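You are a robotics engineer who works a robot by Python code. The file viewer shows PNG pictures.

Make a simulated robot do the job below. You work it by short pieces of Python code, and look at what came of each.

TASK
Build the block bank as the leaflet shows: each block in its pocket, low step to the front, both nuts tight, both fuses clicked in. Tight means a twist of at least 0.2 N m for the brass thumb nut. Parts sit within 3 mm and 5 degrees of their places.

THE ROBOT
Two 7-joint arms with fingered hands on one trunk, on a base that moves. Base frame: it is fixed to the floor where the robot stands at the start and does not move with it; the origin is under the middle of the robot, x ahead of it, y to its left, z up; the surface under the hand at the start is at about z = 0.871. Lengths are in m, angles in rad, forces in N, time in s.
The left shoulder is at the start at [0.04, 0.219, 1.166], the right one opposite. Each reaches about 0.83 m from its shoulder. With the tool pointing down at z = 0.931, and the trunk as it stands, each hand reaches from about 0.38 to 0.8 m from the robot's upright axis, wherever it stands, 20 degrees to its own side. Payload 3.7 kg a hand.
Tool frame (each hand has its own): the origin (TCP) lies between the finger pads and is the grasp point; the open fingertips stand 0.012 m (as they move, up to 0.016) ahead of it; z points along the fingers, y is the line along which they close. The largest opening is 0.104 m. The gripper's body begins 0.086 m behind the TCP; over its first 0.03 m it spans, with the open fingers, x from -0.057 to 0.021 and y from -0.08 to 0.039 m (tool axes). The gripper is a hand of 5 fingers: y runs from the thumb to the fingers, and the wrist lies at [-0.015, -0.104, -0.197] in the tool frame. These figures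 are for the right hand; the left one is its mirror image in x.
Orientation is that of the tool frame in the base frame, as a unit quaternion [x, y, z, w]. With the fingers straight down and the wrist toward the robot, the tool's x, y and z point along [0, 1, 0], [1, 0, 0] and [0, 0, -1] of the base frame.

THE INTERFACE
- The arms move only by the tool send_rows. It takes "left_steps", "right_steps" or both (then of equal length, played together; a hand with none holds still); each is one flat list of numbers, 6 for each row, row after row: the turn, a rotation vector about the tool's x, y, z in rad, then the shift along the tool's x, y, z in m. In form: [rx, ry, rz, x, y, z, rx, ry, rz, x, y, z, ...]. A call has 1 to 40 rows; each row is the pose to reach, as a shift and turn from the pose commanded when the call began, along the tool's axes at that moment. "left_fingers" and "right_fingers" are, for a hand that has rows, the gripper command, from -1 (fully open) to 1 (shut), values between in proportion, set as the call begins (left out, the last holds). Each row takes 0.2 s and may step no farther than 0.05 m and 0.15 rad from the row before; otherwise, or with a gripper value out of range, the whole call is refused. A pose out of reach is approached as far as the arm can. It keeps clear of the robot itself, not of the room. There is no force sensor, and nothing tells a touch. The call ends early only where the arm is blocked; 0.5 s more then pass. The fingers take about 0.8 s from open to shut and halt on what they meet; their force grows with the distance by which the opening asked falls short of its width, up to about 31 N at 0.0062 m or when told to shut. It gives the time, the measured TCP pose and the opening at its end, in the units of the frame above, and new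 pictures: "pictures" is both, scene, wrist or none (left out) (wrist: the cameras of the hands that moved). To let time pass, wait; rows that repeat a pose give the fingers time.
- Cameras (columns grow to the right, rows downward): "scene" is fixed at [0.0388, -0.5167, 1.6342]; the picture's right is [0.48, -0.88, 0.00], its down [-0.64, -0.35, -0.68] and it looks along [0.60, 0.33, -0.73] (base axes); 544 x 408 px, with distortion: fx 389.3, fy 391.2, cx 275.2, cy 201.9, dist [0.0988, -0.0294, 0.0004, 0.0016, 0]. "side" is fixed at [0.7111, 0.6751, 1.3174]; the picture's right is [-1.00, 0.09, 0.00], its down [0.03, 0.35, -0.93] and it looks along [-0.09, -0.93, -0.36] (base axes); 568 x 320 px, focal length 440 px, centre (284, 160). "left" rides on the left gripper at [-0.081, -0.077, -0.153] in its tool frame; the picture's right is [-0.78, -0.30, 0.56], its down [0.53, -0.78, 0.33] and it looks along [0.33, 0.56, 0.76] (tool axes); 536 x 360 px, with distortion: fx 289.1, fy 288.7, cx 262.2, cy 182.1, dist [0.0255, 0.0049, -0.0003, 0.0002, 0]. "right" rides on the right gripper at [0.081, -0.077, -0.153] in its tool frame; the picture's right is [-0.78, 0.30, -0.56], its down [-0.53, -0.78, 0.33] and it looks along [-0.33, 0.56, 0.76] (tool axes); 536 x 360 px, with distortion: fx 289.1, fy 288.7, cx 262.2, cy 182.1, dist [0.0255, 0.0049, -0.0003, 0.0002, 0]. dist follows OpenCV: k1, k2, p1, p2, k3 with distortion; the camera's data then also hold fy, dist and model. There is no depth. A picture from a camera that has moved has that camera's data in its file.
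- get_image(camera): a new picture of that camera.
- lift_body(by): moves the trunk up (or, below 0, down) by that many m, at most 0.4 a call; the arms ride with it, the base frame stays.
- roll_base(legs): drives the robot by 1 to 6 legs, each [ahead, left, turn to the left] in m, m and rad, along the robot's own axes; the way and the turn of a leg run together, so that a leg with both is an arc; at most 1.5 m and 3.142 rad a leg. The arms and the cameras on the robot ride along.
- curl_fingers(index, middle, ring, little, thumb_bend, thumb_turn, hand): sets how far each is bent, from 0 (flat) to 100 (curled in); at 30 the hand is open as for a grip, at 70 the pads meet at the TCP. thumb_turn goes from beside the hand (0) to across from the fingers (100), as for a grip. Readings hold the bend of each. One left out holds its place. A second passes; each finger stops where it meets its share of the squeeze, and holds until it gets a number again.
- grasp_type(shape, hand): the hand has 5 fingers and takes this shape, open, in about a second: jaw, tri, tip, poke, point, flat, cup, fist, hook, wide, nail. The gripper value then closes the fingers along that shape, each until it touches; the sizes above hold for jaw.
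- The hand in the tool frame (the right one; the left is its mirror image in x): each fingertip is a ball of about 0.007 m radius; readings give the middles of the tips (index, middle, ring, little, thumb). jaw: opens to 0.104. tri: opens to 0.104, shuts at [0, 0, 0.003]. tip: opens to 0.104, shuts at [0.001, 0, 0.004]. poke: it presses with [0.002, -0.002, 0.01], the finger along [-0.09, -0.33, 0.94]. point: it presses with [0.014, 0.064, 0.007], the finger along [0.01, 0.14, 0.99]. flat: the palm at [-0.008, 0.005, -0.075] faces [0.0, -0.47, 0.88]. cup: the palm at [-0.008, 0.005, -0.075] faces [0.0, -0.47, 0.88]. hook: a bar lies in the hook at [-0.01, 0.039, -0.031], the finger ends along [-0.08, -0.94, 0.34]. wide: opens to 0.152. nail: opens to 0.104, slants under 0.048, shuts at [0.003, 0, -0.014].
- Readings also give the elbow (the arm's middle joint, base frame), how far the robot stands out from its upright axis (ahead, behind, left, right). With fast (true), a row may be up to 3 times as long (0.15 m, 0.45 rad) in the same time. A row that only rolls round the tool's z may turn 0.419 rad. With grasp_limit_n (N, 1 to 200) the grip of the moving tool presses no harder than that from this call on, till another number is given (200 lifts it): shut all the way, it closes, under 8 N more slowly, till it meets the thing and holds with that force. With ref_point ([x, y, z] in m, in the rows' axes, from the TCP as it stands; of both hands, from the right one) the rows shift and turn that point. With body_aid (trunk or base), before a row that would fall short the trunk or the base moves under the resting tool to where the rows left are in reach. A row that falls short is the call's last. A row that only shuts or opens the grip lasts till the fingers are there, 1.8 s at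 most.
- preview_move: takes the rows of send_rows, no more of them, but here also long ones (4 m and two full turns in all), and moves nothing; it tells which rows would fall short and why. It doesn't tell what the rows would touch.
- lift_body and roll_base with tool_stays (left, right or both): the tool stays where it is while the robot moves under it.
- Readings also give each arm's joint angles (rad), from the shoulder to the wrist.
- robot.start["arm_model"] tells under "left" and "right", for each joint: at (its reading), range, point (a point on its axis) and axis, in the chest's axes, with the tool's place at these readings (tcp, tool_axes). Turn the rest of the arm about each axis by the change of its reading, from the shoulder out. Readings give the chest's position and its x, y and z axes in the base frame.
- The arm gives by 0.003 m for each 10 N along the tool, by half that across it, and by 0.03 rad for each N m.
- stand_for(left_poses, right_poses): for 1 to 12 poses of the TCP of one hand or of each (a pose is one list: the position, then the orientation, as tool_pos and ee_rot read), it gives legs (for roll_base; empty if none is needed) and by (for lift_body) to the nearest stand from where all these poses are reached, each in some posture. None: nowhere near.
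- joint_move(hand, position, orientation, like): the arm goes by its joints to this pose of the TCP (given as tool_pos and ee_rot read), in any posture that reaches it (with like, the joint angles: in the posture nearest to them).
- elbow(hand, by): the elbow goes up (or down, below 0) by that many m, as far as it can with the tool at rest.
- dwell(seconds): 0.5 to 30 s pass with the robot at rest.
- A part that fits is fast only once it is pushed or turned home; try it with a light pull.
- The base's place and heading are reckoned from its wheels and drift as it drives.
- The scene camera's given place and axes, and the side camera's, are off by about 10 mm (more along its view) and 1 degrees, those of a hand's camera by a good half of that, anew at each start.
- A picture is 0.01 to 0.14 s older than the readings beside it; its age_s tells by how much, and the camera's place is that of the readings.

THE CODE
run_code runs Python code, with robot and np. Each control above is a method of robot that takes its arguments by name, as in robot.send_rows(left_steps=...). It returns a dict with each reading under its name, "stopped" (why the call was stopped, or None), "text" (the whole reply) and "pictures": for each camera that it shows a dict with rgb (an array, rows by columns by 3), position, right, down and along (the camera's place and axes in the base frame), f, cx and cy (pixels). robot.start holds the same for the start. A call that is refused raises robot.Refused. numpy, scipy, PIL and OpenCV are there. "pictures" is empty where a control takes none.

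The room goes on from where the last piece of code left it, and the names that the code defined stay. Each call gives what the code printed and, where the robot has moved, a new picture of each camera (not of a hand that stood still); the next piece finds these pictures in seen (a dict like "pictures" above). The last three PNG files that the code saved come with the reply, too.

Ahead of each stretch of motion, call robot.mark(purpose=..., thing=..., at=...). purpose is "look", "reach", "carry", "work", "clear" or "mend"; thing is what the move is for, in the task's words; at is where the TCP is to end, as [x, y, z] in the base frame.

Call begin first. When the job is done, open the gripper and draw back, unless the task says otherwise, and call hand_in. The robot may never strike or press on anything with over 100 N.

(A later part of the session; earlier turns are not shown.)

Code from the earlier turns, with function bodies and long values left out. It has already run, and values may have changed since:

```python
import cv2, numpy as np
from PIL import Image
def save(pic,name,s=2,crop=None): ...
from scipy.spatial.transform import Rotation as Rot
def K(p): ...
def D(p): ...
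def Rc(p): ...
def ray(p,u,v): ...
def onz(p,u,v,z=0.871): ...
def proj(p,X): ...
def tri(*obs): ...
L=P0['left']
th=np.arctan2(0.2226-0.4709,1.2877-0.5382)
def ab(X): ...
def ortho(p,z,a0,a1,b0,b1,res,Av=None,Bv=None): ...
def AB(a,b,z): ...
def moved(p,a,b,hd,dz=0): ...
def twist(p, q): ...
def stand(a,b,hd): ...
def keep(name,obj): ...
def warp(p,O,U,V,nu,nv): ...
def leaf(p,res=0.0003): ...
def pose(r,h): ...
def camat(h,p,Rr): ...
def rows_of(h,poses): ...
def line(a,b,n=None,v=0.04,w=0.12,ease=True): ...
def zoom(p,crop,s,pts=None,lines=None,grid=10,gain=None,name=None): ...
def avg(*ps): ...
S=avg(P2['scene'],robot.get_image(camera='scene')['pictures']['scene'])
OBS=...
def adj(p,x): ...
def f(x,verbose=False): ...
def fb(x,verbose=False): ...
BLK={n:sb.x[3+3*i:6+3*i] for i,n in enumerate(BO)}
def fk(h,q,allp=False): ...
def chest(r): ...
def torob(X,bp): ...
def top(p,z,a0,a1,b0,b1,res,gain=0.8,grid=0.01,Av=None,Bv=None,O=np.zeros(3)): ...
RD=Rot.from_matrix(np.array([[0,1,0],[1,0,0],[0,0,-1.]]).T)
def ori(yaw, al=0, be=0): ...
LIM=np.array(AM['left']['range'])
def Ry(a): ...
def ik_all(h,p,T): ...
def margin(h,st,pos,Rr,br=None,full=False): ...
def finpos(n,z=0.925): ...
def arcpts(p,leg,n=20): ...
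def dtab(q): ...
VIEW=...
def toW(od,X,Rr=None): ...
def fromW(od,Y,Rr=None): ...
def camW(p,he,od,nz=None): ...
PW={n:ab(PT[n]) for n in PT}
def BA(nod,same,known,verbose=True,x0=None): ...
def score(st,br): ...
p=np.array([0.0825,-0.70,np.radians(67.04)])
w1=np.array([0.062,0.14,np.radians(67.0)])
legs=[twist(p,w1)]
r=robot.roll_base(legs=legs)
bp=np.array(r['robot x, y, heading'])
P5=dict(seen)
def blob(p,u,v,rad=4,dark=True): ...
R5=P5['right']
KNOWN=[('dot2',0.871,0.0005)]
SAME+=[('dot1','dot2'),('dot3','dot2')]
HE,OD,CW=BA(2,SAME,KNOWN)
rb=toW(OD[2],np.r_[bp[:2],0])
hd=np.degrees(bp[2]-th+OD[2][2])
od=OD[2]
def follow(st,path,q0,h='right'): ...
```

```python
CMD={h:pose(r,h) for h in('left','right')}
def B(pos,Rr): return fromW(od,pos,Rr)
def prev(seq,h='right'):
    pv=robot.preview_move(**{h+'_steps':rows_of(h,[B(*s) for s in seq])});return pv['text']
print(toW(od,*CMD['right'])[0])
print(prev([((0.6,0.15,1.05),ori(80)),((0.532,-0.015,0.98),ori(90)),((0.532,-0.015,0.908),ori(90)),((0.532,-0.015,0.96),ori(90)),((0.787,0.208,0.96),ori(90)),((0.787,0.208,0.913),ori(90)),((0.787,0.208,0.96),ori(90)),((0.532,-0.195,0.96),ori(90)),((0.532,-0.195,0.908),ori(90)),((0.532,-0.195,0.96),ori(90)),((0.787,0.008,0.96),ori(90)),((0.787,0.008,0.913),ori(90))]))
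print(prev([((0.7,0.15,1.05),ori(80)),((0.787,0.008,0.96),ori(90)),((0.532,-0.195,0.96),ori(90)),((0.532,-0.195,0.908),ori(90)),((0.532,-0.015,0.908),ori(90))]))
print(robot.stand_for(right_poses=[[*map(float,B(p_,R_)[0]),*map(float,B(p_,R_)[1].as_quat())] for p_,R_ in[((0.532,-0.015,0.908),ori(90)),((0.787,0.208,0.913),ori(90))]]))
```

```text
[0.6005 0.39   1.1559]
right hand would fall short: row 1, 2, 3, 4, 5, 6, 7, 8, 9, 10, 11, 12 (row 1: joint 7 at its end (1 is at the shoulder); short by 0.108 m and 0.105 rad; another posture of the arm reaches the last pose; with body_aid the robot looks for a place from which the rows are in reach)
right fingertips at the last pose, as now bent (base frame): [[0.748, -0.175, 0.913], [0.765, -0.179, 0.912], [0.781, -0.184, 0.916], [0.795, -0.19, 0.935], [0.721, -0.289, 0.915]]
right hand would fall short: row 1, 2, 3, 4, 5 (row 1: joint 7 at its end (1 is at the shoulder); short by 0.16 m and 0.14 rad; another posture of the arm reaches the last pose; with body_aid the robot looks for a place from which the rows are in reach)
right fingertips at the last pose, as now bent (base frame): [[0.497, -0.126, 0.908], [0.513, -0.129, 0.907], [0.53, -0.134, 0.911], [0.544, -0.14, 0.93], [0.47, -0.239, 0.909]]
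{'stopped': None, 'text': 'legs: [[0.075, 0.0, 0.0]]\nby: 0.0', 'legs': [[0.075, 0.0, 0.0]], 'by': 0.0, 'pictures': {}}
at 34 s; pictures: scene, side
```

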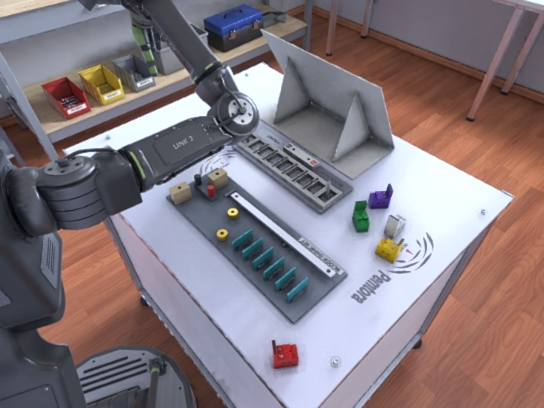

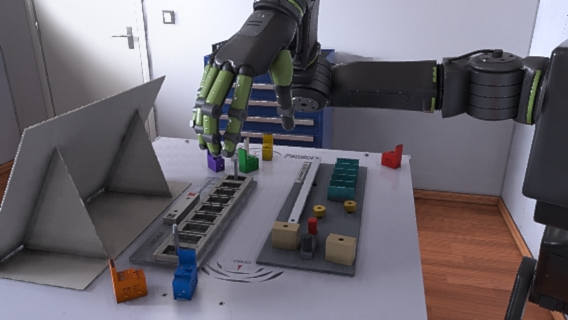

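```python
def sf(*ps):
    o=robot.stand_for(right_poses=[[*map(float,B(p_,R_)[0]),*map(float,B(p_,R_)[1].as_quat())] for p_,R_ in ps]);return o.get('legs'),o.get('by')
for nm,pos,Rr in[('D1',(0.532,-0.015,0.908),ori(90)),('D3',(0.532,-0.087,0.908),ori(90)),('D6',(0.532,-0.195,0.908),ori(90)),('D1up',(0.532,-0.015,0.98),ori(90)),('s1',(0.787,0.008,0.913),ori(90)),('s6',(0.787,0.208,0.913),ori(90)),
        ('D1-',(0.532,-0.015,0.908),ori(-90)),('D6-',(0.532,-0.195,0.908),ori(-90)),('s1-',(0.787,0.008,0.913),ori(-90)),('s6-',(0.787,0.208,0.913),ori(-90)),('blk0',(0.767,0.108,0.94),ori(0)),
        ('D1b15',(0.532,-0.015,0.908),ori(90,0,15)),('D1b-15',(0.532,-0.015,0.908),ori(90,0,-15))]:
    print(nm,sf((pos,Rr)))
print(ori(90,0,15).as_matrix(),ori(0,12,0).as_matrix())
```

```text
D1 ([], 0.0)
D3 ([], 0.0)
D6 ([], 0.0)
D1up ([], 0.0)
s1 ([[-0.15, -0.075, 0.0]], 0.0)
s6 ([[0.075, 0.0, 0.0]], 0.0)
D1- ([], 0.0)
D6- ([], 0.0)
s1- ([[0.075, 0.0, 0.0]], 0.0)
s6- ([[0.075, 0.0, 0.0]], 0.0)
blk0 ([], 0.0)
D1b15 ([], 0.0)
D1b-15 ([], 0.0)
[[-0.9659  0.     -0.2588]
 [ 0.      1.      0.    ]
 [ 0.2588  0.     -0.9659]] [[ 0.      0.9781 -0.2079]
 [ 1.      0.      0.    ]
 [ 0.     -0.2079 -0.9781]]
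at 34 s; pictures: scene, side
```

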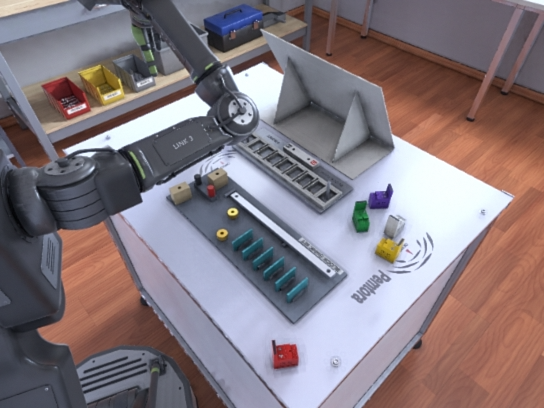

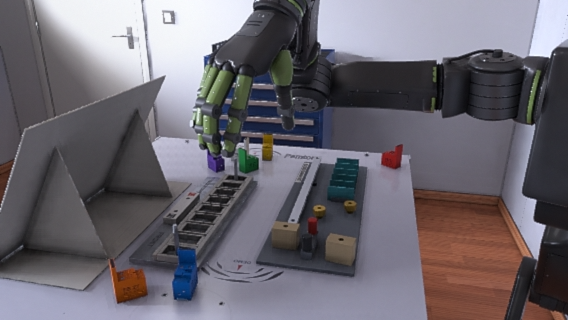

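```python
SW=np.radians(np.arange(-180,180,3.))
def sols(st,pos,Rr,h='right'):
    a0,b0,hd_,zc=st;Rz=Rot.from_euler('z',-hd_,degrees=True)
    o=ik_all(h,Rz.apply(np.array(pos)-[a0,b0,zc]),(Rz*Rr).as_matrix())
    if o is None:return np.zeros((0,7)),np.zeros(0)
    Q,E=o;m=np.minimum(Q-LIM[:,0],LIM[:,1]-Q);m[:,3]=np.minimum(Q[:,3]-0.3,m[:,3]);m=m.min(1);sg=1 if h=='left' else -1
    ok=(E[:,2]+zc>1.03)&((E[:,1]*sg>0.2)|(E[:,0]>0.24))&(m>0)
    return Q[ok],m[ok]
def ypath(keys,dp=0.02,dy=6):
    out=[]
    for k0,k1 in zip(keys[:-1],keys[1:]):
        k0=np.r_[k0,np.zeros(6-len(k0))];k1=np.r_[k1,np.zeros(6-len(k1))]
        n=int(max(np.linalg.norm(k1[:3]-k0[:3])/dp,np.abs(k1[3:]-k0[3:]).max()/dy,1))+1
        for s in np.arange(n)/n:
            k=k0+(k1-k0)*s;out.append((k[:3],ori(*k[3:])))
    out.append((k1[:3],ori(*k1[3:])));return out
def fam(q): return ('A' if q[1]<np.pi/2 else 'B')+('+' if q[2]>0 else '-')+('p' if q[5]>0 else 'n')
def dp(st,keys,q0=None,h='right',step=0.4):
    path=ypath(keys)[::-1];Q,m=sols(st,*path[0],h);val=m.copy();hist=[(Q,None)]
    for pos,Rr in path[1:]:
        Q2,m2=sols(st,pos,Rr,h)
        if len(Q2)==0 or len(Q)==0:return {}
        d=np.abs(Q2[:,None]-Q[None]).max(2);c=np.where(d<step,val[None]-1e-3*d**2,-1);j=c.argmax(1);val=np.minimum(m2,c.max(1));Q=Q2;hist.append((Q,j))
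    res={}
    for i in np.argsort(-val):
        if val[i]<0:break
        if q0 is not None and np.abs(Q[i]-q0).max()>0.35:continue
        f_=fam(Q[i])
        if f_ not in res:
            qs=[];k=i
            for Qh,j in hist[::-1]:
                qs.append(Qh[k]);k=j[k] if j is not None else 0
            res[f_]=(round(val[i],2),np.array(qs))
    return res
def show(nm,res):print(nm,' | '.join('%s %.2f -> %s'%(k,v[0],fam(v[1][-1])) for k,v in res.items()))
pk=dict(zip(['green','white','red','blue','yellow','purple','orange'],0.1093+0.04*np.arange(-3,4)))
for zc in(1.166,1.228):
    st=(rb[0],rb[1],hd,zc);print(zc)
    res=dp(st,[(0.532,-0.015,0.98,90),(0.532,-0.015,0.908,90),(0.532,-0.015,0.95,90),(0.787,0.208,0.95,90),(0.787,0.208,0.913,90),(0.532,-0.195,0.95,90),(0.532,-0.195,0.908,90),(0.787,0.008,0.95,90),(0.787,0.008,0.913,90)]);show('div',res)
    for k,v in res.items():print(k,v[1][[0,25,50,-1]])
    for n in pk:
        y=np.degrees(BLK[n][2]);y=(y+180)%360-180
        for nm,pp,dest,opts in[('fin',finpos(n),(0.767,pk[n],0.938),(0,180,-180)),('body',(*BLK[n][:2],0.897),(0.788,pk[n],0.91),(0,180,-180)),('side',(*BLK[n][:2],0.903),(0.788,pk[n],0.92),(90,-90))]:
            for y1 in opts:
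                y0=y+y1
                if abs(y0)>200:continue
                res=dp(st,[(*pp,y0),(*pp[:2],1.0,y0),(*dest[:2],1.0,y1),(*dest,y1)])
                if res:show('  %s %s %d->%d'%(n,nm,y0,y1),res)
```

```text
1.166
div A+p 0.20 -> A+p | B-p 0.09 -> B-p | B-n 0.04 -> B-n | A+n 0.01 -> A+n
A+p [[ 2.5807  0.6617  1.3601  2.1096  1.0812  1.46    0.0504]
 [ 1.9726  0.6443  2.0548  1.1636  1.5068  1.4174  0.964 ]
 [ 2.7103  1.2277  0.8851  1.5486  1.1505  1.8093 -0.1103]
 [ 2.3517  1.1234  1.9182  0.9621  1.0897  1.4367  0.8171]]
B-p [[-0.6154  2.4708 -1.7764  2.1096  1.1061  1.5018  0.0287]
 [-0.4444  2.0417 -0.5606  1.1636  0.2247  0.8857  1.4441]
 [-0.2828  1.9603 -2.3177  1.5486  1.0852  1.7411 -0.0764]
 [ 1.054   1.8817 -1.6407  0.9621 -0.4089  1.2104  1.4526]]
B-n [[-0.2944  2.5277 -1.7972  2.1096 -2.2026 -1.2606 -2.9636]
 [-0.5699  2.1335 -0.6293  1.1636 -2.6569 -0.9273 -1.8396]
 [ 0.4563  2.3614 -2.3161  1.5486 -2.6707 -1.3147 -2.7946]
 [-0.5802  1.9864 -1.2262  0.9621 -2.2456 -1.3526 -2.2687]]
A+n [[-1.1146  0.4271  1.7038  2.1096  1.9289 -1.707  -0.9316]
 [-0.9023  1.4736  0.867   1.1636  2.0771 -1.1428 -1.0454]
 [-1.1323  0.364   1.8259  1.5486  1.8198 -2.0017 -1.5127]
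 [-0.7385  1.1362  1.2226  0.9621  1.6973 -1.6192 -1.3828]]
  green fin -124->0 A+n 0.36 -> A+n | B-n 0.30 -> B-n | B-p 0.30 -> B-p
  green body -124->0 A+n 0.41 -> A+n | B-n 0.35 -> B-n | B-p 0.35 -> B-p
  green side -34->90 A+n 0.40 -> A+n | A+p 0.40 -> A+p | B-n 0.26 -> B-n | B-p 0.25 -> B-n
  white fin 0->0 A+n 0.64 -> A+n | A+p 0.64 -> A+p | B-n 0.28 -> B-n | B-p 0.01 -> B-n
  white body 0->0 A+n 0.63 -> A+n | A+p 0.63 -> A+p | B-n 0.34 -> B-n | B-p 0.05 -> B-n
  white side -89->-90 B-p 0.42 -> B-p | B-n 0.42 -> B-n | A+n 0.42 -> A+n | A+p 0.42 -> A+p
  red fin -35->0 A+n 0.08 -> A+n | A+p 0.08 -> A+p
  red fin 144->180 B-p 0.01 -> B+p | A+p 0.01 -> A+p
  red body -35->0 A+n 0.14 -> A+n | A+p 0.14 -> A+p
  red side -125->-90 A+n 0.32 -> A+n | A+p 0.28 -> A+p
  blue fin 99->0 A-n 0.58 -> B-n | A+n 0.53 -> B-n | A+p 0.51 -> A+p | B+n 0.29 -> B-n
  blue body 99->0 A-n 0.62 -> B-n | A+n 0.56 -> B-n | A+p 0.51 -> A+p | B+n 0.12 -> B-n
  blue side 9->-90 B+n 0.39 -> B-n | B+p 0.39 -> B-p | A+n 0.35 -> A+n | B-p 0.28 -> B-p | B-n 0.28 -> B-n
  yellow side 8->-90 A+n 0.58 -> A+n | B-n 0.13 -> B-n
  orange side -50->90 A-n 0.17 -> A+n | A+n 0.17 -> A+n
1.228
div A+p 0.29 -> A+p | B-p 0.25 -> B-p | A+n 0.08 -> A+n | B-n 0.07 -> B-n
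A+p [[ 2.5883  0.8142  1.4771  2.095   1.1737  1.3143 -0.0336]
 [ 1.8537  0.7148  2.2154  1.1095  1.5177  1.3196  0.9137]
 [ 2.628   1.3435  1.0405  1.5147  1.2297  1.7177 -0.1256]
 [ 2.5058  1.3078  2.1186  0.8805  0.7621  1.2429  0.8867]]
B-p [[-0.8733  2.3166 -1.5747  2.095   1.3022  1.5357 -0.1108]
 [-0.7275  1.9924 -0.4187  1.1095  0.3845  0.8418  1.2919]
 [-0.3894  1.8169 -2.1826  1.5147  1.1946  1.6828 -0.1124]
 [-0.4057  1.8023 -1.1028  0.8805  0.6015  1.1991  0.9441]]
A+n [[-0.9699  0.3448  1.5471  2.095   1.7506 -1.7132 -1.0387]
 [ 0.0606  1.0549  0.5055  1.1095  1.4064 -1.4618 -1.0597]
 [-1.0708  0.3209  1.6912  1.5147  1.7314 -1.9059 -1.6299]
 [-0.6603  1.1081  1.0161  0.8805  1.7468 -1.5003 -1.4938]]
B-n [[ 0.2234  2.4329 -1.8296  2.095  -2.4911 -0.8262 -2.7552]
 [-0.9103  2.1556 -0.5749  1.1095 -2.318  -0.9556 -2.0595]
 [ 0.6738  2.3021 -2.3913  1.5147 -2.747  -1.178  -2.7685]
 [-0.6358  1.8338 -1.023   0.8805 -2.3795 -1.2429 -2.2549]]
  green fin -124->0 A-n 0.25 -> B-n | A+n 0.25 -> A+n | A-p 0.25 -> B-p | A+p 0.25 -> A+n | B-n 0.12 -> B-n | B-p 0.12 -> B-p | B+p 0.02 -> A+p | B+n 0.02 -> A+n
  green body -124->0 A-n 0.27 -> B-n | A+n 0.27 -> A+n | A-p 0.27 -> B-p | A+p 0.27 -> A+n | B-n 0.04 -> B-n | B-p 0.04 -> B-p
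  green side -34->90 A+n 0.49 -> A+n | A+p 0.49 -> A+p | B-n 0.31 -> B-p | B-p 0.31 -> B-n
  white fin 0->0 A+n 0.65 -> A+n | A+p 0.61 -> A+p | B-n 0.29 -> B-n | B-p 0.28 -> B-n
  white body 0->0 A+n 0.53 -> A+n | A+p 0.53 -> A+p | B-n 0.34 -> B-n | B-p 0.28 -> B-n
  white side -89->-90 A+n 0.29 -> A+n | B-n 0.29 -> B-n | B-p 0.29 -> B-p | A+p 0.29 -> A+p
  red fin 144->180 A+p 0.09 -> A+p | A+n 0.04 -> A+n
  red side 54->90 A+n 0.07 -> A+n | A+p 0.07 -> A+p
  red side -125->-90 A+n 0.32 -> A+n | A+p 0.11 -> A+p | B-p 0.08 -> B-p | B-n 0.08 -> B-p
  blue fin 99->0 A-n 0.59 -> B-n | A+n 0.59 -> B-n | A+p 0.51 -> A+p | A-p 0.27 -> B-n | B-p 0.15 -> B-n | B+p 0.15 -> B-n | B-n 0.14 -> B-p | B+n 0.04 -> B-n
  blue fin -80->-180 A+p 0.03 -> A+p | A-p 0.02 -> A-p
  blue body 99->0 A-n 0.62 -> B-n | A+n 0.62 -> B-n | A+p 0.51 -> A+p | A-p 0.21 -> B-n
  blue side 9->-90 A+n 0.35 -> A+n | B-n 0.18 -> B-n | B-p 0.18 -> B-p | B+p 0.18 -> B-p | B+n 0.18 -> B-n | A-p 0.11 -> A-p | A-n 0.11 -> A-n
  yellow side 8->-90 A+n 0.63 -> A+n | B-n 0.09 -> A-n | B-p 0.09 -> A-n
at 34 s; pictures: none, as the robot has not moved
```

```python
st=(rb[0],rb[1],hd,1.166)
tgt=((0.545,-0.005,1.02),ori(90))
Q,m=sols(st,*tgt);sel=[(round(mm,2),q) for q,mm in zip(Q,m) if fam(q)=='A+p']
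for s in sel[::2]:print(s)
q1=max(sel,key=lambda s:s[0])[1];q0=np.array(r['right_joint angles'])
Rz=Rot.from_euler('z',hd,degrees=True)
for s in np.linspace(0,1,11):
    p,T,axs,pts_=fk('right',q0+(q1-q0)*s,True);W=lambda x:Rz.apply(x)+[rb[0],rb[1],1.166]
    print(round(s,1),W(p),'elbow',W(pts_[3]),'wrist',W(pts_[5]),'z',Rz.apply(T[:,2]))
```

```text
(np.float64(0.02), array([-1.1318,  0.5407,  1.8054,  2.0749, -1.1541,  1.7545,  2.3169]))
(np.float64(0.12), array([-1.0328,  0.5612,  1.8121,  2.0749, -1.1936,  1.8405,  2.3539]))
(np.float64(0.09), array([ 2.1206,  0.6504,  1.3289,  2.0749,  1.2271,  1.919 , -0.014 ]))
(np.float64(0.18), array([2.2256, 0.6294, 1.3247, 2.0749, 1.1898, 1.8319, 0.0206]))
(np.float64(0.26), array([2.329 , 0.6082, 1.3233, 2.0749, 1.15  , 1.7461, 0.0578]))
(np.float64(0.35), array([2.4308, 0.5869, 1.3245, 2.0749, 1.1076, 1.6618, 0.098 ]))
(np.float64(0.43), array([2.5313, 0.5659, 1.3283, 2.0749, 1.062 , 1.5794, 0.1416]))
(np.float64(0.34), array([2.6306, 0.5453, 1.3345, 2.0749, 1.0127, 1.4991, 0.189 ]))
(np.float64(0.24), array([2.7288, 0.5253, 1.3429, 2.0749, 0.9592, 1.4214, 0.2407]))
(np.float64(0.14), array([2.8261, 0.5061, 1.3535, 2.0749, 0.9009, 1.3467, 0.2974]))
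(np.float64(0.04), array([2.9227, 0.4879, 1.366 , 2.0749, 0.8371, 1.2755, 0.3597]))
0.0 [0.5957 0.3879 1.162 ] elbow [0.5901 0.0715 1.1601] wrist [0.5654 0.2861 1.3588] z [ 0.0025  0.0033 -1.    ]
0.1 [0.5021 0.3853 1.2696] elbow [0.5898 0.0882 1.1759] wrist [0.5377 0.2306 1.4272] z [-0.3042  0.2767 -0.9116]
0.2 [0.4099 0.3264 1.3637] elbow [0.5878 0.1025 1.1943] wrist [0.5117 0.1593 1.4721] z [-0.5881  0.3489 -0.7296]
0.3 [0.3329 0.2225 1.4198] elbow [0.584  0.1145 1.2148] wrist [0.4906 0.0807 1.491 ] z [-0.7856  0.2292 -0.5746]
0.4 [0.2829 0.0975 1.4249] elbow [0.5785 0.1239 1.2368] wrist [0.477  0.0036 1.4845] z [-0.8556  0.0038 -0.5177]
0.5 [ 0.2666 -0.0208  1.3801] elbow [0.571  0.1309 1.26  ] wrist [ 0.4725 -0.0638  1.4562] z [-0.7967 -0.2218 -0.5622]
0.6 [ 0.2846 -0.1081  1.2989] elbow [0.5616 0.1353 1.2839] wrist [ 0.4775 -0.1151  1.4118] z [-0.6451 -0.372  -0.6675]
0.7 [ 0.3316 -0.1497  1.2019] elbow [0.55   0.1373 1.3084] wrist [ 0.4913 -0.1459  1.3585] z [-0.4536 -0.4185 -0.7869]
0.8 [ 0.3984 -0.1414  1.1116] elbow [0.5362 0.1367 1.333 ] wrist [ 0.5118 -0.1543  1.3039] z [-0.2681 -0.3646 -0.8918]
0.9 [ 0.4735 -0.0888  1.0469] elbow [0.5199 0.1335 1.3575] wrist [ 0.5359 -0.1411  1.2552] z [-0.1138 -0.222  -0.9684]
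1.0 [ 0.5454 -0.0049  1.021 ] elbow [0.501  0.1277 1.3813] wrist [ 0.5599 -0.1092  1.2183] z [ 0.0024 -0.0006 -1.    ]
at 34 s; pictures: none, as the robot has not moved
```

```python
LOG=[]
def upd(rr):
    global r
    r=rr;return rr
def brief(rr,h='right'):
    p,Rr=toW(od,*pose(rr,h));e=(RD.inv()*Rot.from_euler('z',0)*Rr)
    M=Rr.as_matrix();yaw=np.degrees(np.arctan2(M[1,1],M[0,1]))
    print('t',rr['t'],'stopped',rr['stopped'],'| W',p,'yaw %.2f'%yaw,'zax',M[:,2],'gap',rr[h+'_finger_gap'],'q',rr[h+'_joint angles'],'chest z',rr['chest position'][2])
pB,RB=B(*tgt)
robot.mark(purpose="reach",thing="first divider",at=[float(x) for x in pB])
r=robot.grasp_type(shape='tri',hand='right');print(r['right_fingertips'],r['right_bend'])
try:
    r=robot.joint_move(hand='right',position=[float(x) for x in pB],orientation=[float(x) for x in RB.as_quat()],like=[float(x) for x in q1]);CMD['right']=(pB,RB)
    brief(r);print(r['text'])
except robot.Refused as e:print('refused',e)
```

```text
[[0.0095, 0.0579, 0.0024], [-0.009, 0.0589, 0.0037], [-0.025, -0.0079, -0.0513], [-0.0367, -0.0091, -0.0572], [-0.0002, -0.0596, 0.0024]] [31.0, 30.0, 92.0, 93.0, 30.0, 97.0]
t 48.1 stopped None | W [ 0.5454 -0.0062  1.0204] yaw 90.11 zax [-0.002  -0.0003 -1.    ] gap 0.1019 q [2.515, 0.572, 1.312, 2.082, 1.061, 1.602, 0.115] chest z 1.1658
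t: 48.1
left_tool_pos: [0.3815, 0.5868, 1.1931]
left_ee_rot: [0.415, 0.885, 0.21, 0.029]
left_finger_gap: 0.1036
left_shape: jaw
left_bend: [30.0, 30.0, 30.0, 30.0, 30.0, 97.0]
left_fingertips: [[-0.006, 0.0589, 0.0024], [0.0104, 0.0592, 0.0039], [0.0281, 0.0602, 0.0], [0.0432, 0.057, -0.0193], [0.0002, -0.0588, 0.0017]]
left_joint angles: [1.62, 0.517, -1.068, 1.801, 0.763, -1.581, 0.855]
left_elbow: [0.0166, 0.5719, 1.1886]
right_tool_pos: [0.5017, -0.1782, 1.0204]
right_ee_rot: [0.143, 0.99, 0.0, -0.001]
right_finger_gap: 0.1019
right_shape: tri
right_bend: [31.0, 30.0, 95.0, 96.0, 30.0, 97.0]
right_fingertips: [[0.0095, 0.0579, 0.0024], [-0.009, 0.0589, 0.0037], [-0.0243, -0.0062, -0.0547], [-0.0362, -0.008, -0.0609], [-0.0002, -0.0596, 0.0024]]
right_joint angles: [2.515, 0.572, 1.312, 2.082, 1.061, 1.602, 0.115]
right_elbow: [0.504, -0.039, 1.3773]
trunk travel left (down, up): [-0.402, 0.069]
robot x, y, heading: [0.0746, 0.0914, 0.855]
stands out: [0.643, 0.342, 0.432, 0.612]
chest position: [0.076, 0.0916, 1.1658]
chest axes: [[0.6564, 0.7544, -0.0013], [-0.7544, 0.6564, 0.0013], [0.0018, 0.0001, 1.0]]
at 48 s; pictures: scene, right, side
```

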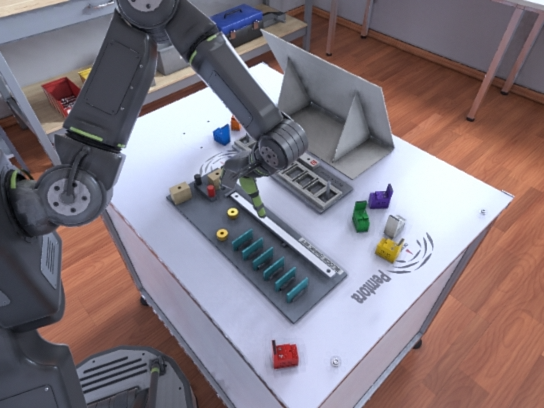

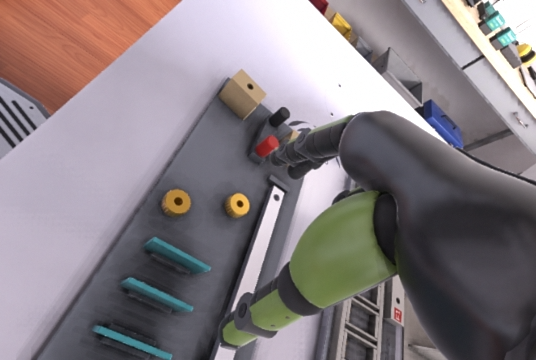

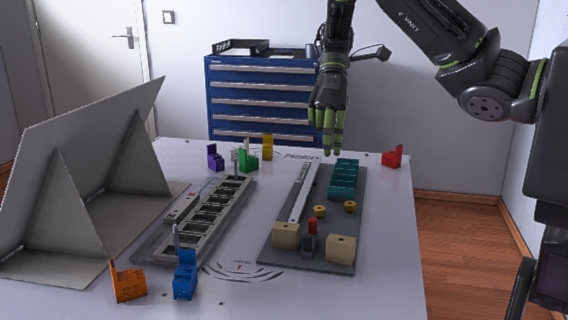

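```python
P6=dict(seen);keep('P6',P6);R6=P6['right']
def cw(p,cn='right'): return camW(p,HE[cn],od)
c6=cw(R6)
zoom(R6,(80,175,270,360),7,name='a.png',pts=proj(c6,np.array(list(PW.values()))))
zoom(R6,(200,55,360,215),7,name='b.png',pts=proj(c6,np.array(list(PW.values()))))
zoom(R6,(300,260,420,360),8,name='c.png',pts=proj(c6,np.array(list(PW.values()))))
```

```text
at 48 s; pictures: a.png, b.png, c.png
```

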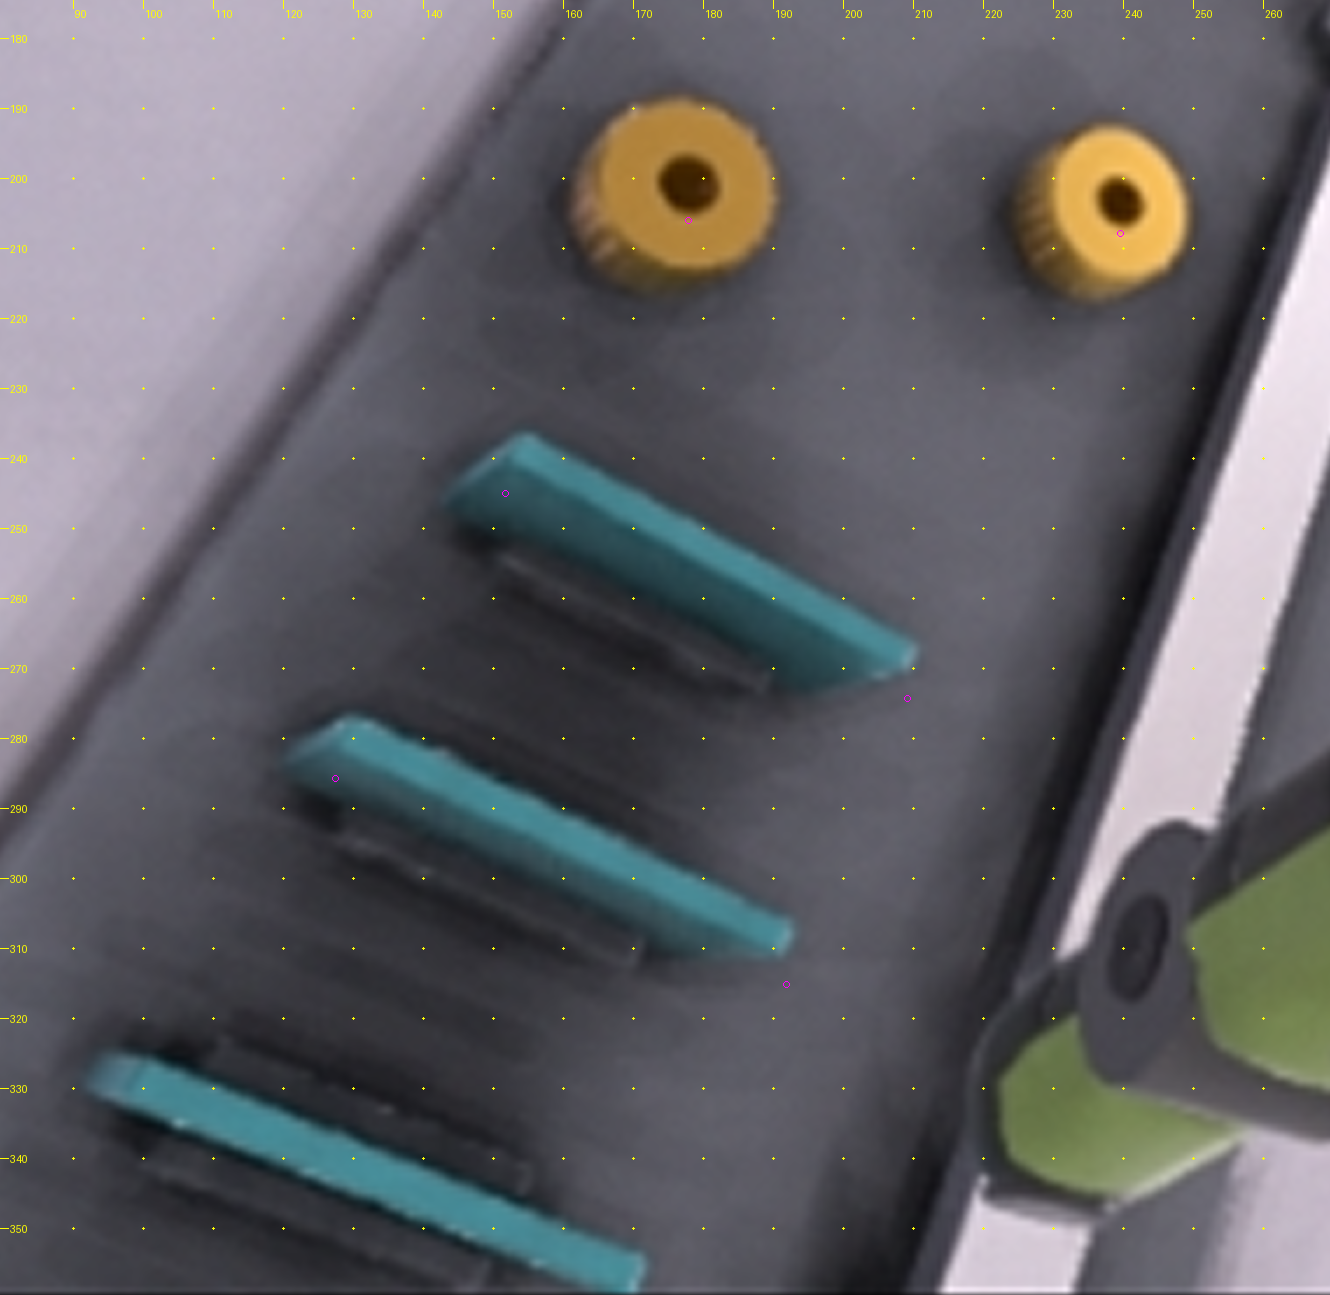

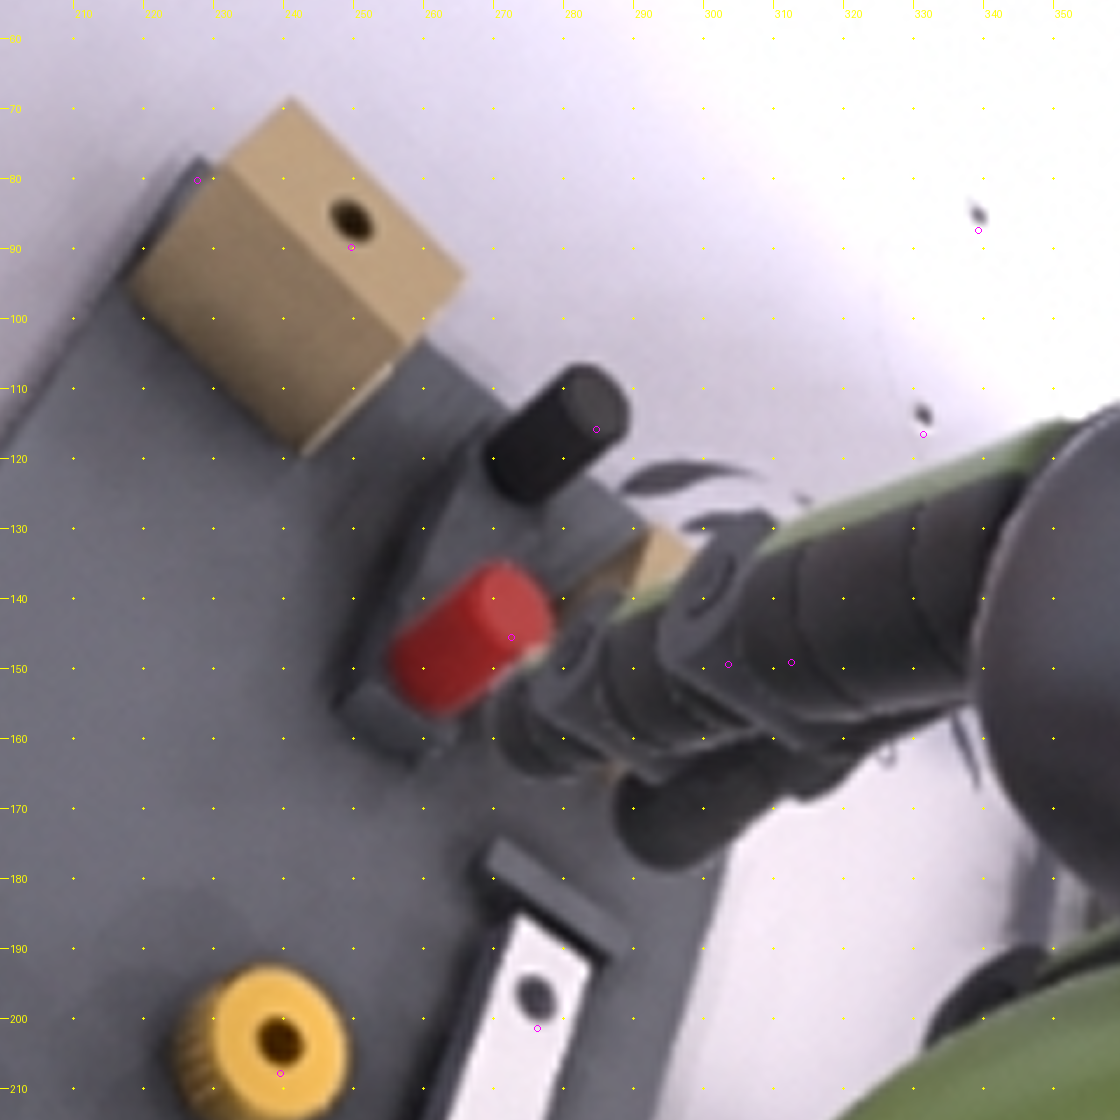

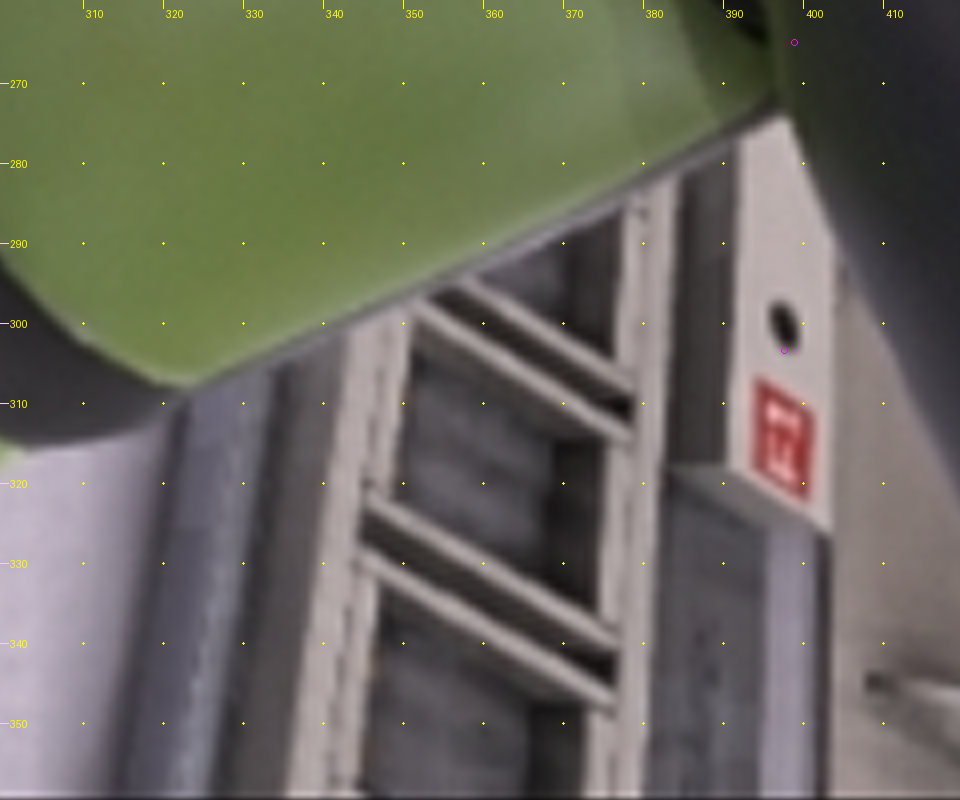

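```python
OBS['R6']=dict(nut2=blob(R6,178,200.8,6),nut1=blob(R6,239.5,203.3,5),eb2=blob(R6,249.8,86,4.5),fb=(284.9,112.2),fr=(272.5,141.2),barL=blob(R6,276.2,197,4),dot2=blob(R6,331.6,113.8,3),dot1=blob(R6,339.3,85.2,3),F1=blob(R6,397.5,300.3,4),tNL=(228,76.8),D1n=(153.4,238.2),D1f=(209.8,268.9),D2n=(128.5,278.7),D2f=(192.2,308.8))
VIEW['R6']=(R6,'right',2)
for c in OBS:
    p=VIEW[c][0]
    for n,rad in(('nut1',1),('nut2',1),('eb1',1),('eb2',1),('F1',1),('F2',1),('barL',1),('barR',1)):
        if n in OBS[c] and c!='R6':
            u,v=OBS[c][n]
            if min(u,v)>8:
                d=np.linalg.norm(PW[n]-CW[c]['position']);rad=max(2.2,0.0035*p['f']/d+1.3)
                nb=blob(p,u,v,rad)
                if np.hypot(nb[0]-u,nb[1]-v)<0.7:OBS[c][n]=nb
HE,OD,CW=BA(2,SAME,KNOWN);print(HE,OD);od=OD[2]
for n in PW:print(n,PW[n])
pT,RT=toW(od,*pose(r,'right'));tips=pT+RT.apply(np.array(r['right_fingertips']))
print(proj(CW['R6'],tips),RT.inv().apply(CW['R6']['position']-pT))
def ball(c,X,rad=0.007):
    d=X-c['position'];d/=np.linalg.norm(d);e1=np.cross(d,[0,0,1.]);e1/=np.linalg.norm(e1);e2=np.cross(d,e1);t=np.linspace(0,2*np.pi,25)
    uv=proj(c,X+rad*(np.cos(t)[:,None]*e1+np.sin(t)[:,None]*e2));return [(a,b) for a,b in zip(uv[:-1],uv[1:])]
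zoom(R6,(200,130,340,360),5.5,name='a.png',lines=sum([ball(CW['R6'],t) for t in tips[[0,1,4]]],[]),gain=0.7)
zoom(P6['side'],(290,90,370,170),10,name='b.png',lines=sum([ball(CW['Sd'],t) for t in tips[[0,1,4]]],[]),gain=0.7)
zoom(P6['scene'],(200,150,290,230),10,name='c.png',lines=sum([ball(CW['S'],t) for t in tips[[0,1,4]]],[]),gain=0.7)
```

```text
S rms 0.24 [ 0.0089  0.0118 -0.0125  0.0099 -0.0023 -0.0754] {}
Sd rms 0.23 [ 0.0154  0.0098 -0.0013  0.0573  0.0151 -0.1168] {}
L rms 0.20 [ 0.0332  0.0008 -0.1422 -0.4296  0.0149 -0.1885] {}
R rms 0.40 [-0.0579 -0.0224  0.1708  0.6361  0.0001  0.6635] {'D6n': (1.0, -0.5)}
R4 rms 0.36 [ 0.0518  0.052   0.0313  0.1884 -0.8721 -0.2991] {'D2f': (0.1, 1.0), 'bNR': (0.6, -0.7)}
L4 rms 0.21 [-0.0518 -0.052   0.1016  0.1693  0.1172  0.0831] {}
R5 rms 0.17 [-0.0641  0.0825 -0.2249  0.0164  0.5921  0.2819] {}
R6 rms 7.65 [ 0.0641 -0.0825 -0.0571 -0.2148 -0.352  -0.5892] {'dot1': (29.5, 27.7)}
{'scene': array([-0.0006, -0.0009,  0.0119,  0.0009,  0.005 ,  0.0064]), 'side': array([-0.0095,  0.0014, -0.0022, -0.0065,  0.016 ,  0.0041]), 'left': array([-0.0004,  0.0008,  0.0017,  0.003 ,  0.0122,  0.0017]), 'right': array([-0.0041,  0.0044,  0.003 ,  0.0108,  0.0008,  0.003 ])} [[ 0.      0.      0.    ]
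 [ 0.014  -0.0065 -0.0267]
 [ 0.0183 -0.0008 -0.0304]]
D1f [ 0.5603 -0.014   0.9139]
D1n [ 0.503  -0.0135  0.914 ]
D2f [ 0.5601 -0.0496  0.914 ]
D2n [ 0.5024 -0.0491  0.9141]
D6f [ 0.5587 -0.1929  0.9139]
D6n [ 0.5005 -0.1923  0.9139]
F1 [0.851  0.0774 0.897 ]
F2 [0.8514 0.1375 0.897 ]
bFL [0.8701 0.2888 0.8815]
bFR [ 0.8664 -0.073   0.8815]
bNR [ 0.7374 -0.0717  0.8815]
barL [0.6144 0.1116 0.8894]
barR [ 0.6107 -0.2076  0.9014]
bolt [ 0.4851 -0.3376  0.8756]
dot2 [0.678  0.3558 0.8711]
eb1 [0.6133 0.1869 0.9189]
eb2 [0.5115 0.2118 0.9189]
fb [0.5693 0.2146 0.9202]
fr [0.5686 0.1567 0.9204]
nut1 [0.5674 0.0686 0.9002]
nut2 [0.5074 0.0335 0.9002]
sL [0.7881 0.2677 0.9445]
sR [ 0.7841 -0.0518  0.9444]
tFL [0.6533 0.2451 0.8781]
tFR [ 0.6484 -0.2326  0.8781]
tNL [0.485  0.2464 0.8781]
tNR [ 0.48   -0.2316  0.8781]
dot1 [0.7716 0.4484 0.8711]
dot3 [0.6789 0.4493 0.8711]
bolt2 [0.4969 0.5895 0.8703]
[[279.0094 159.0785]
 [296.6693 172.431 ]
 [365.4924 244.2566]
 [391.7697 256.6784]
 [233.8332 334.6665]] [ 0.0803 -0.0793 -0.1464]
at 48 s; pictures: a.png, b.png, c.png
```

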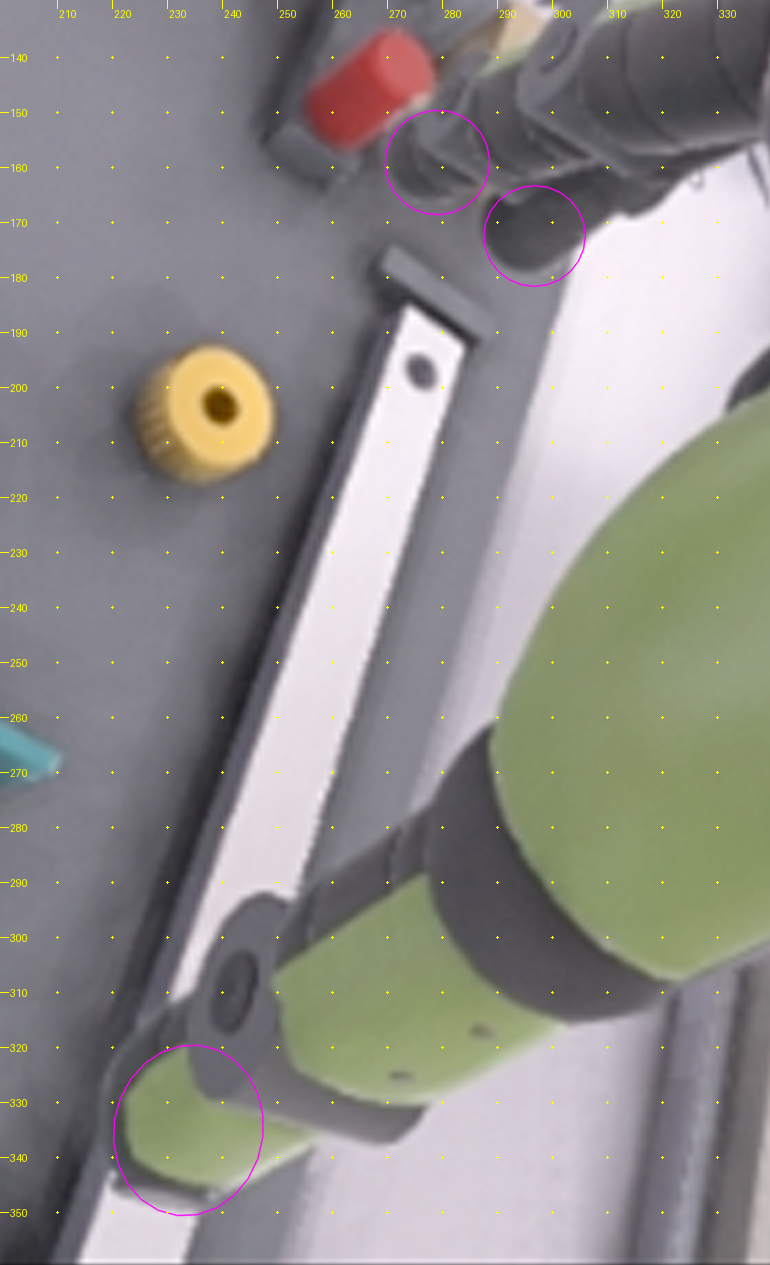

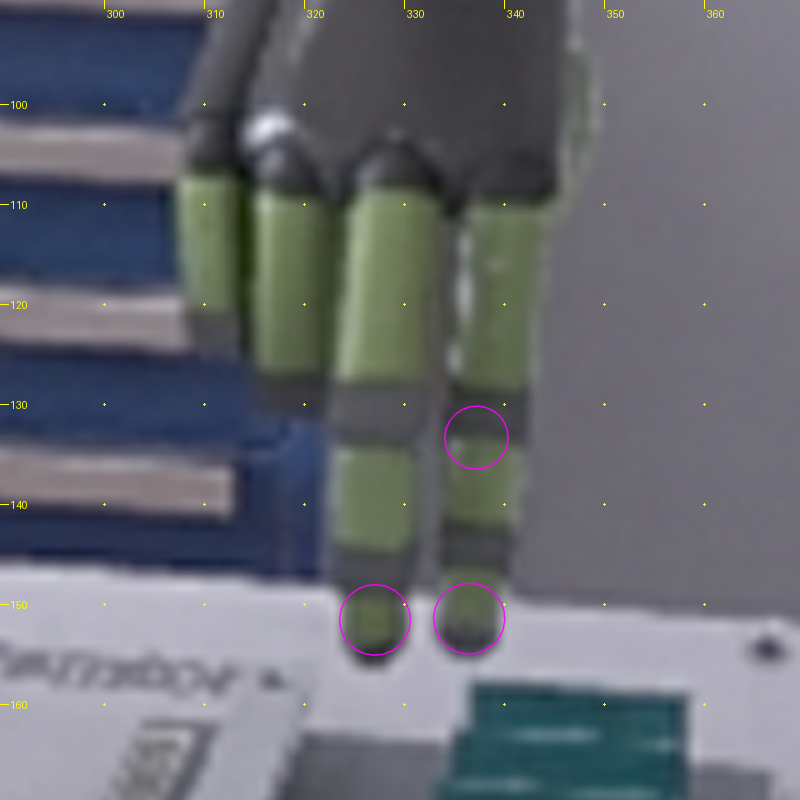

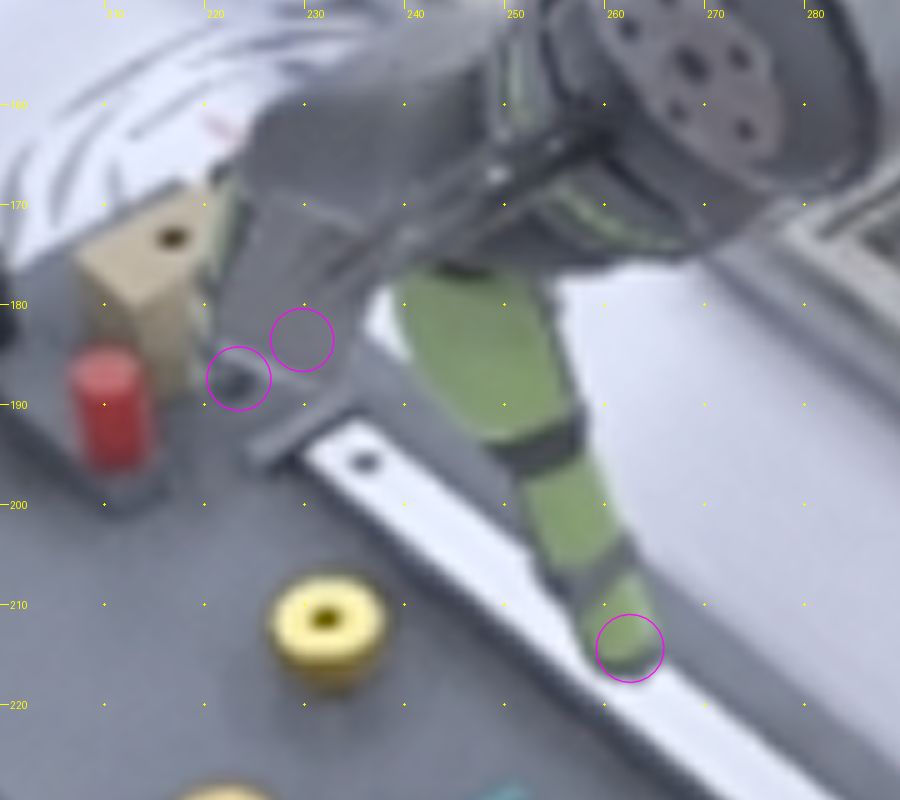

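```python
OBS['R6']['dot3']=OBS['R6'].pop('dot1')
HE,OD,CW=BA(2,SAME,KNOWN,verbose=False);print(HE,OD);od=OD[2]
from scipy.ndimage import map_coordinates,gaussian_filter
def fproj(c,X):
    x=(X-c['position'])@Rc(c);u=x[:,0]/x[:,2];v=x[:,1]/x[:,2];r2=u*u+v*v;d=D(c);k=1+d[0]*r2+d[1]*r2*r2
    return np.c_[(u*k+2*d[2]*u*v+d[3]*(r2+2*u*u))*c['f']+c['cx'],(v*k+d[2]*(r2+2*v*v)+2*d[3]*u*v)*c.get('fy',c['f'])+c['cy']]
def box_edges(lo,hi):
    E=[]
    for ax in range(3):
        o=[i for i in range(3) if i!=ax]
        for s0 in(0,1):
            for s1 in(0,1):
                a=np.array(lo,float);a[o[0]]=(lo,hi)[s0][o[0]];a[o[1]]=(lo,hi)[s1][o[1]];b=a.copy();b[ax]=hi[ax];E.append((a,b))
    return E
def hit(o,X,boxes,eps=0.0004):
    """True where the segment o->X passes a box; boxes=(pos,Rot,lo,hi)"""
    out=np.zeros(len(X),bool)
    for pos,Rr,lo,hi in boxes:
        M=Rr.as_matrix();oo=(o-pos)@M;d=(X-o)@M+1e-12
        t0=(np.array(lo)+eps/4-oo)/d;t1=(np.array(hi)-eps/4-oo)/d
        tn=np.minimum(t0,t1).max(1);tf=np.maximum(t0,t1).min(1)
        out|=(tn<tf)&(tn<1-eps/np.linalg.norm(d,axis=1))&(tf>0)
    return out
def find_edges(img,uv,nrm,tan,rng=2.0,mode='any',thr=6):
    s=np.arange(-rng-1,rng+1.01,0.25);prof=0
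    for t in(-1,0,1):
        P=uv[:,None]+s[None,:,None]*nrm[:,None]+t*0.8*tan[:,None]
        prof=prof+np.stack([map_coordinates(img[...,k],[P[...,1],P[...,0]],order=3,prefilter=False,mode='nearest') for k in range(img.shape[2])],-1)/3
    g=prof[:,4:]-prof[:,:-4];ss=s[2:-2]
    g=np.sqrt((g**2).mean(2)) if mode=='any' else g.mean(2)*np.reshape(mode,(-1,1))
    loc=(g[:,1:-1]>=g[:,:-2])&(g[:,1:-1]>=g[:,2:]);sc=np.where(loc,g[:,1:-1]*np.exp(-0.5*(ss[1:-1]/(rng*0.9))**2),-1)
    j=sc.argmax(1)+1;i=np.arange(len(uv));a,b,c=g[i,j-1],g[i,j],g[i,j+1]
    off=ss[j]+0.25*0.5*(a-c)/np.minimum(a-2*b+c,-1e-9)
    return off,b,(sc.max(1)>0)&(b>thr)
from scipy.ndimage import spline_filter
def prep(p,f=None):
    im=p['rgb'].astype(float)
    if f is not None:im=f(im)[...,None]
    return np.stack([spline_filter(gaussian_filter(im[...,k],0.4)) for k in range(im.shape[2])],-1)
teal=lambda im:(im[...,1]+im[...,2])/2-im[...,0]
Image.fromarray(np.clip(teal(R6['rgb'].astype(float))*3+30,0,255).astype(np.uint8)).resize((1072,720)).save('a.png')
for n in ['D1n','D1f','D2n','D2f','D6n','D6f','sL','sR','tNL']:print(n,PW[n])
```

```text
{'scene': array([-0.0005, -0.001 ,  0.0119,  0.001 ,  0.0052,  0.0059]), 'side': array([-0.0091,  0.0011, -0.0024, -0.0067,  0.0153,  0.0039]), 'left': array([-0.0004,  0.0008,  0.0017,  0.0028,  0.0122,  0.0013]), 'right': array([-0.0038,  0.0043,  0.0032,  0.0111,  0.0007,  0.0027])} [[ 0.      0.      0.    ]
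 [ 0.0141 -0.0067 -0.0268]
 [ 0.0183 -0.0011 -0.0295]]
D1n [ 0.5033 -0.0136  0.914 ]
D1f [ 0.5605 -0.014   0.9139]
D2n [ 0.5027 -0.0492  0.9141]
D2f [ 0.5604 -0.0497  0.914 ]
D6n [ 0.5008 -0.1924  0.9139]
D6f [ 0.5591 -0.1929  0.9139]
sL [0.7883 0.2677 0.9445]
sR [ 0.7845 -0.0518  0.9445]
tNL [0.485  0.2463 0.8782]
at 48 s; pictures: a.png
```

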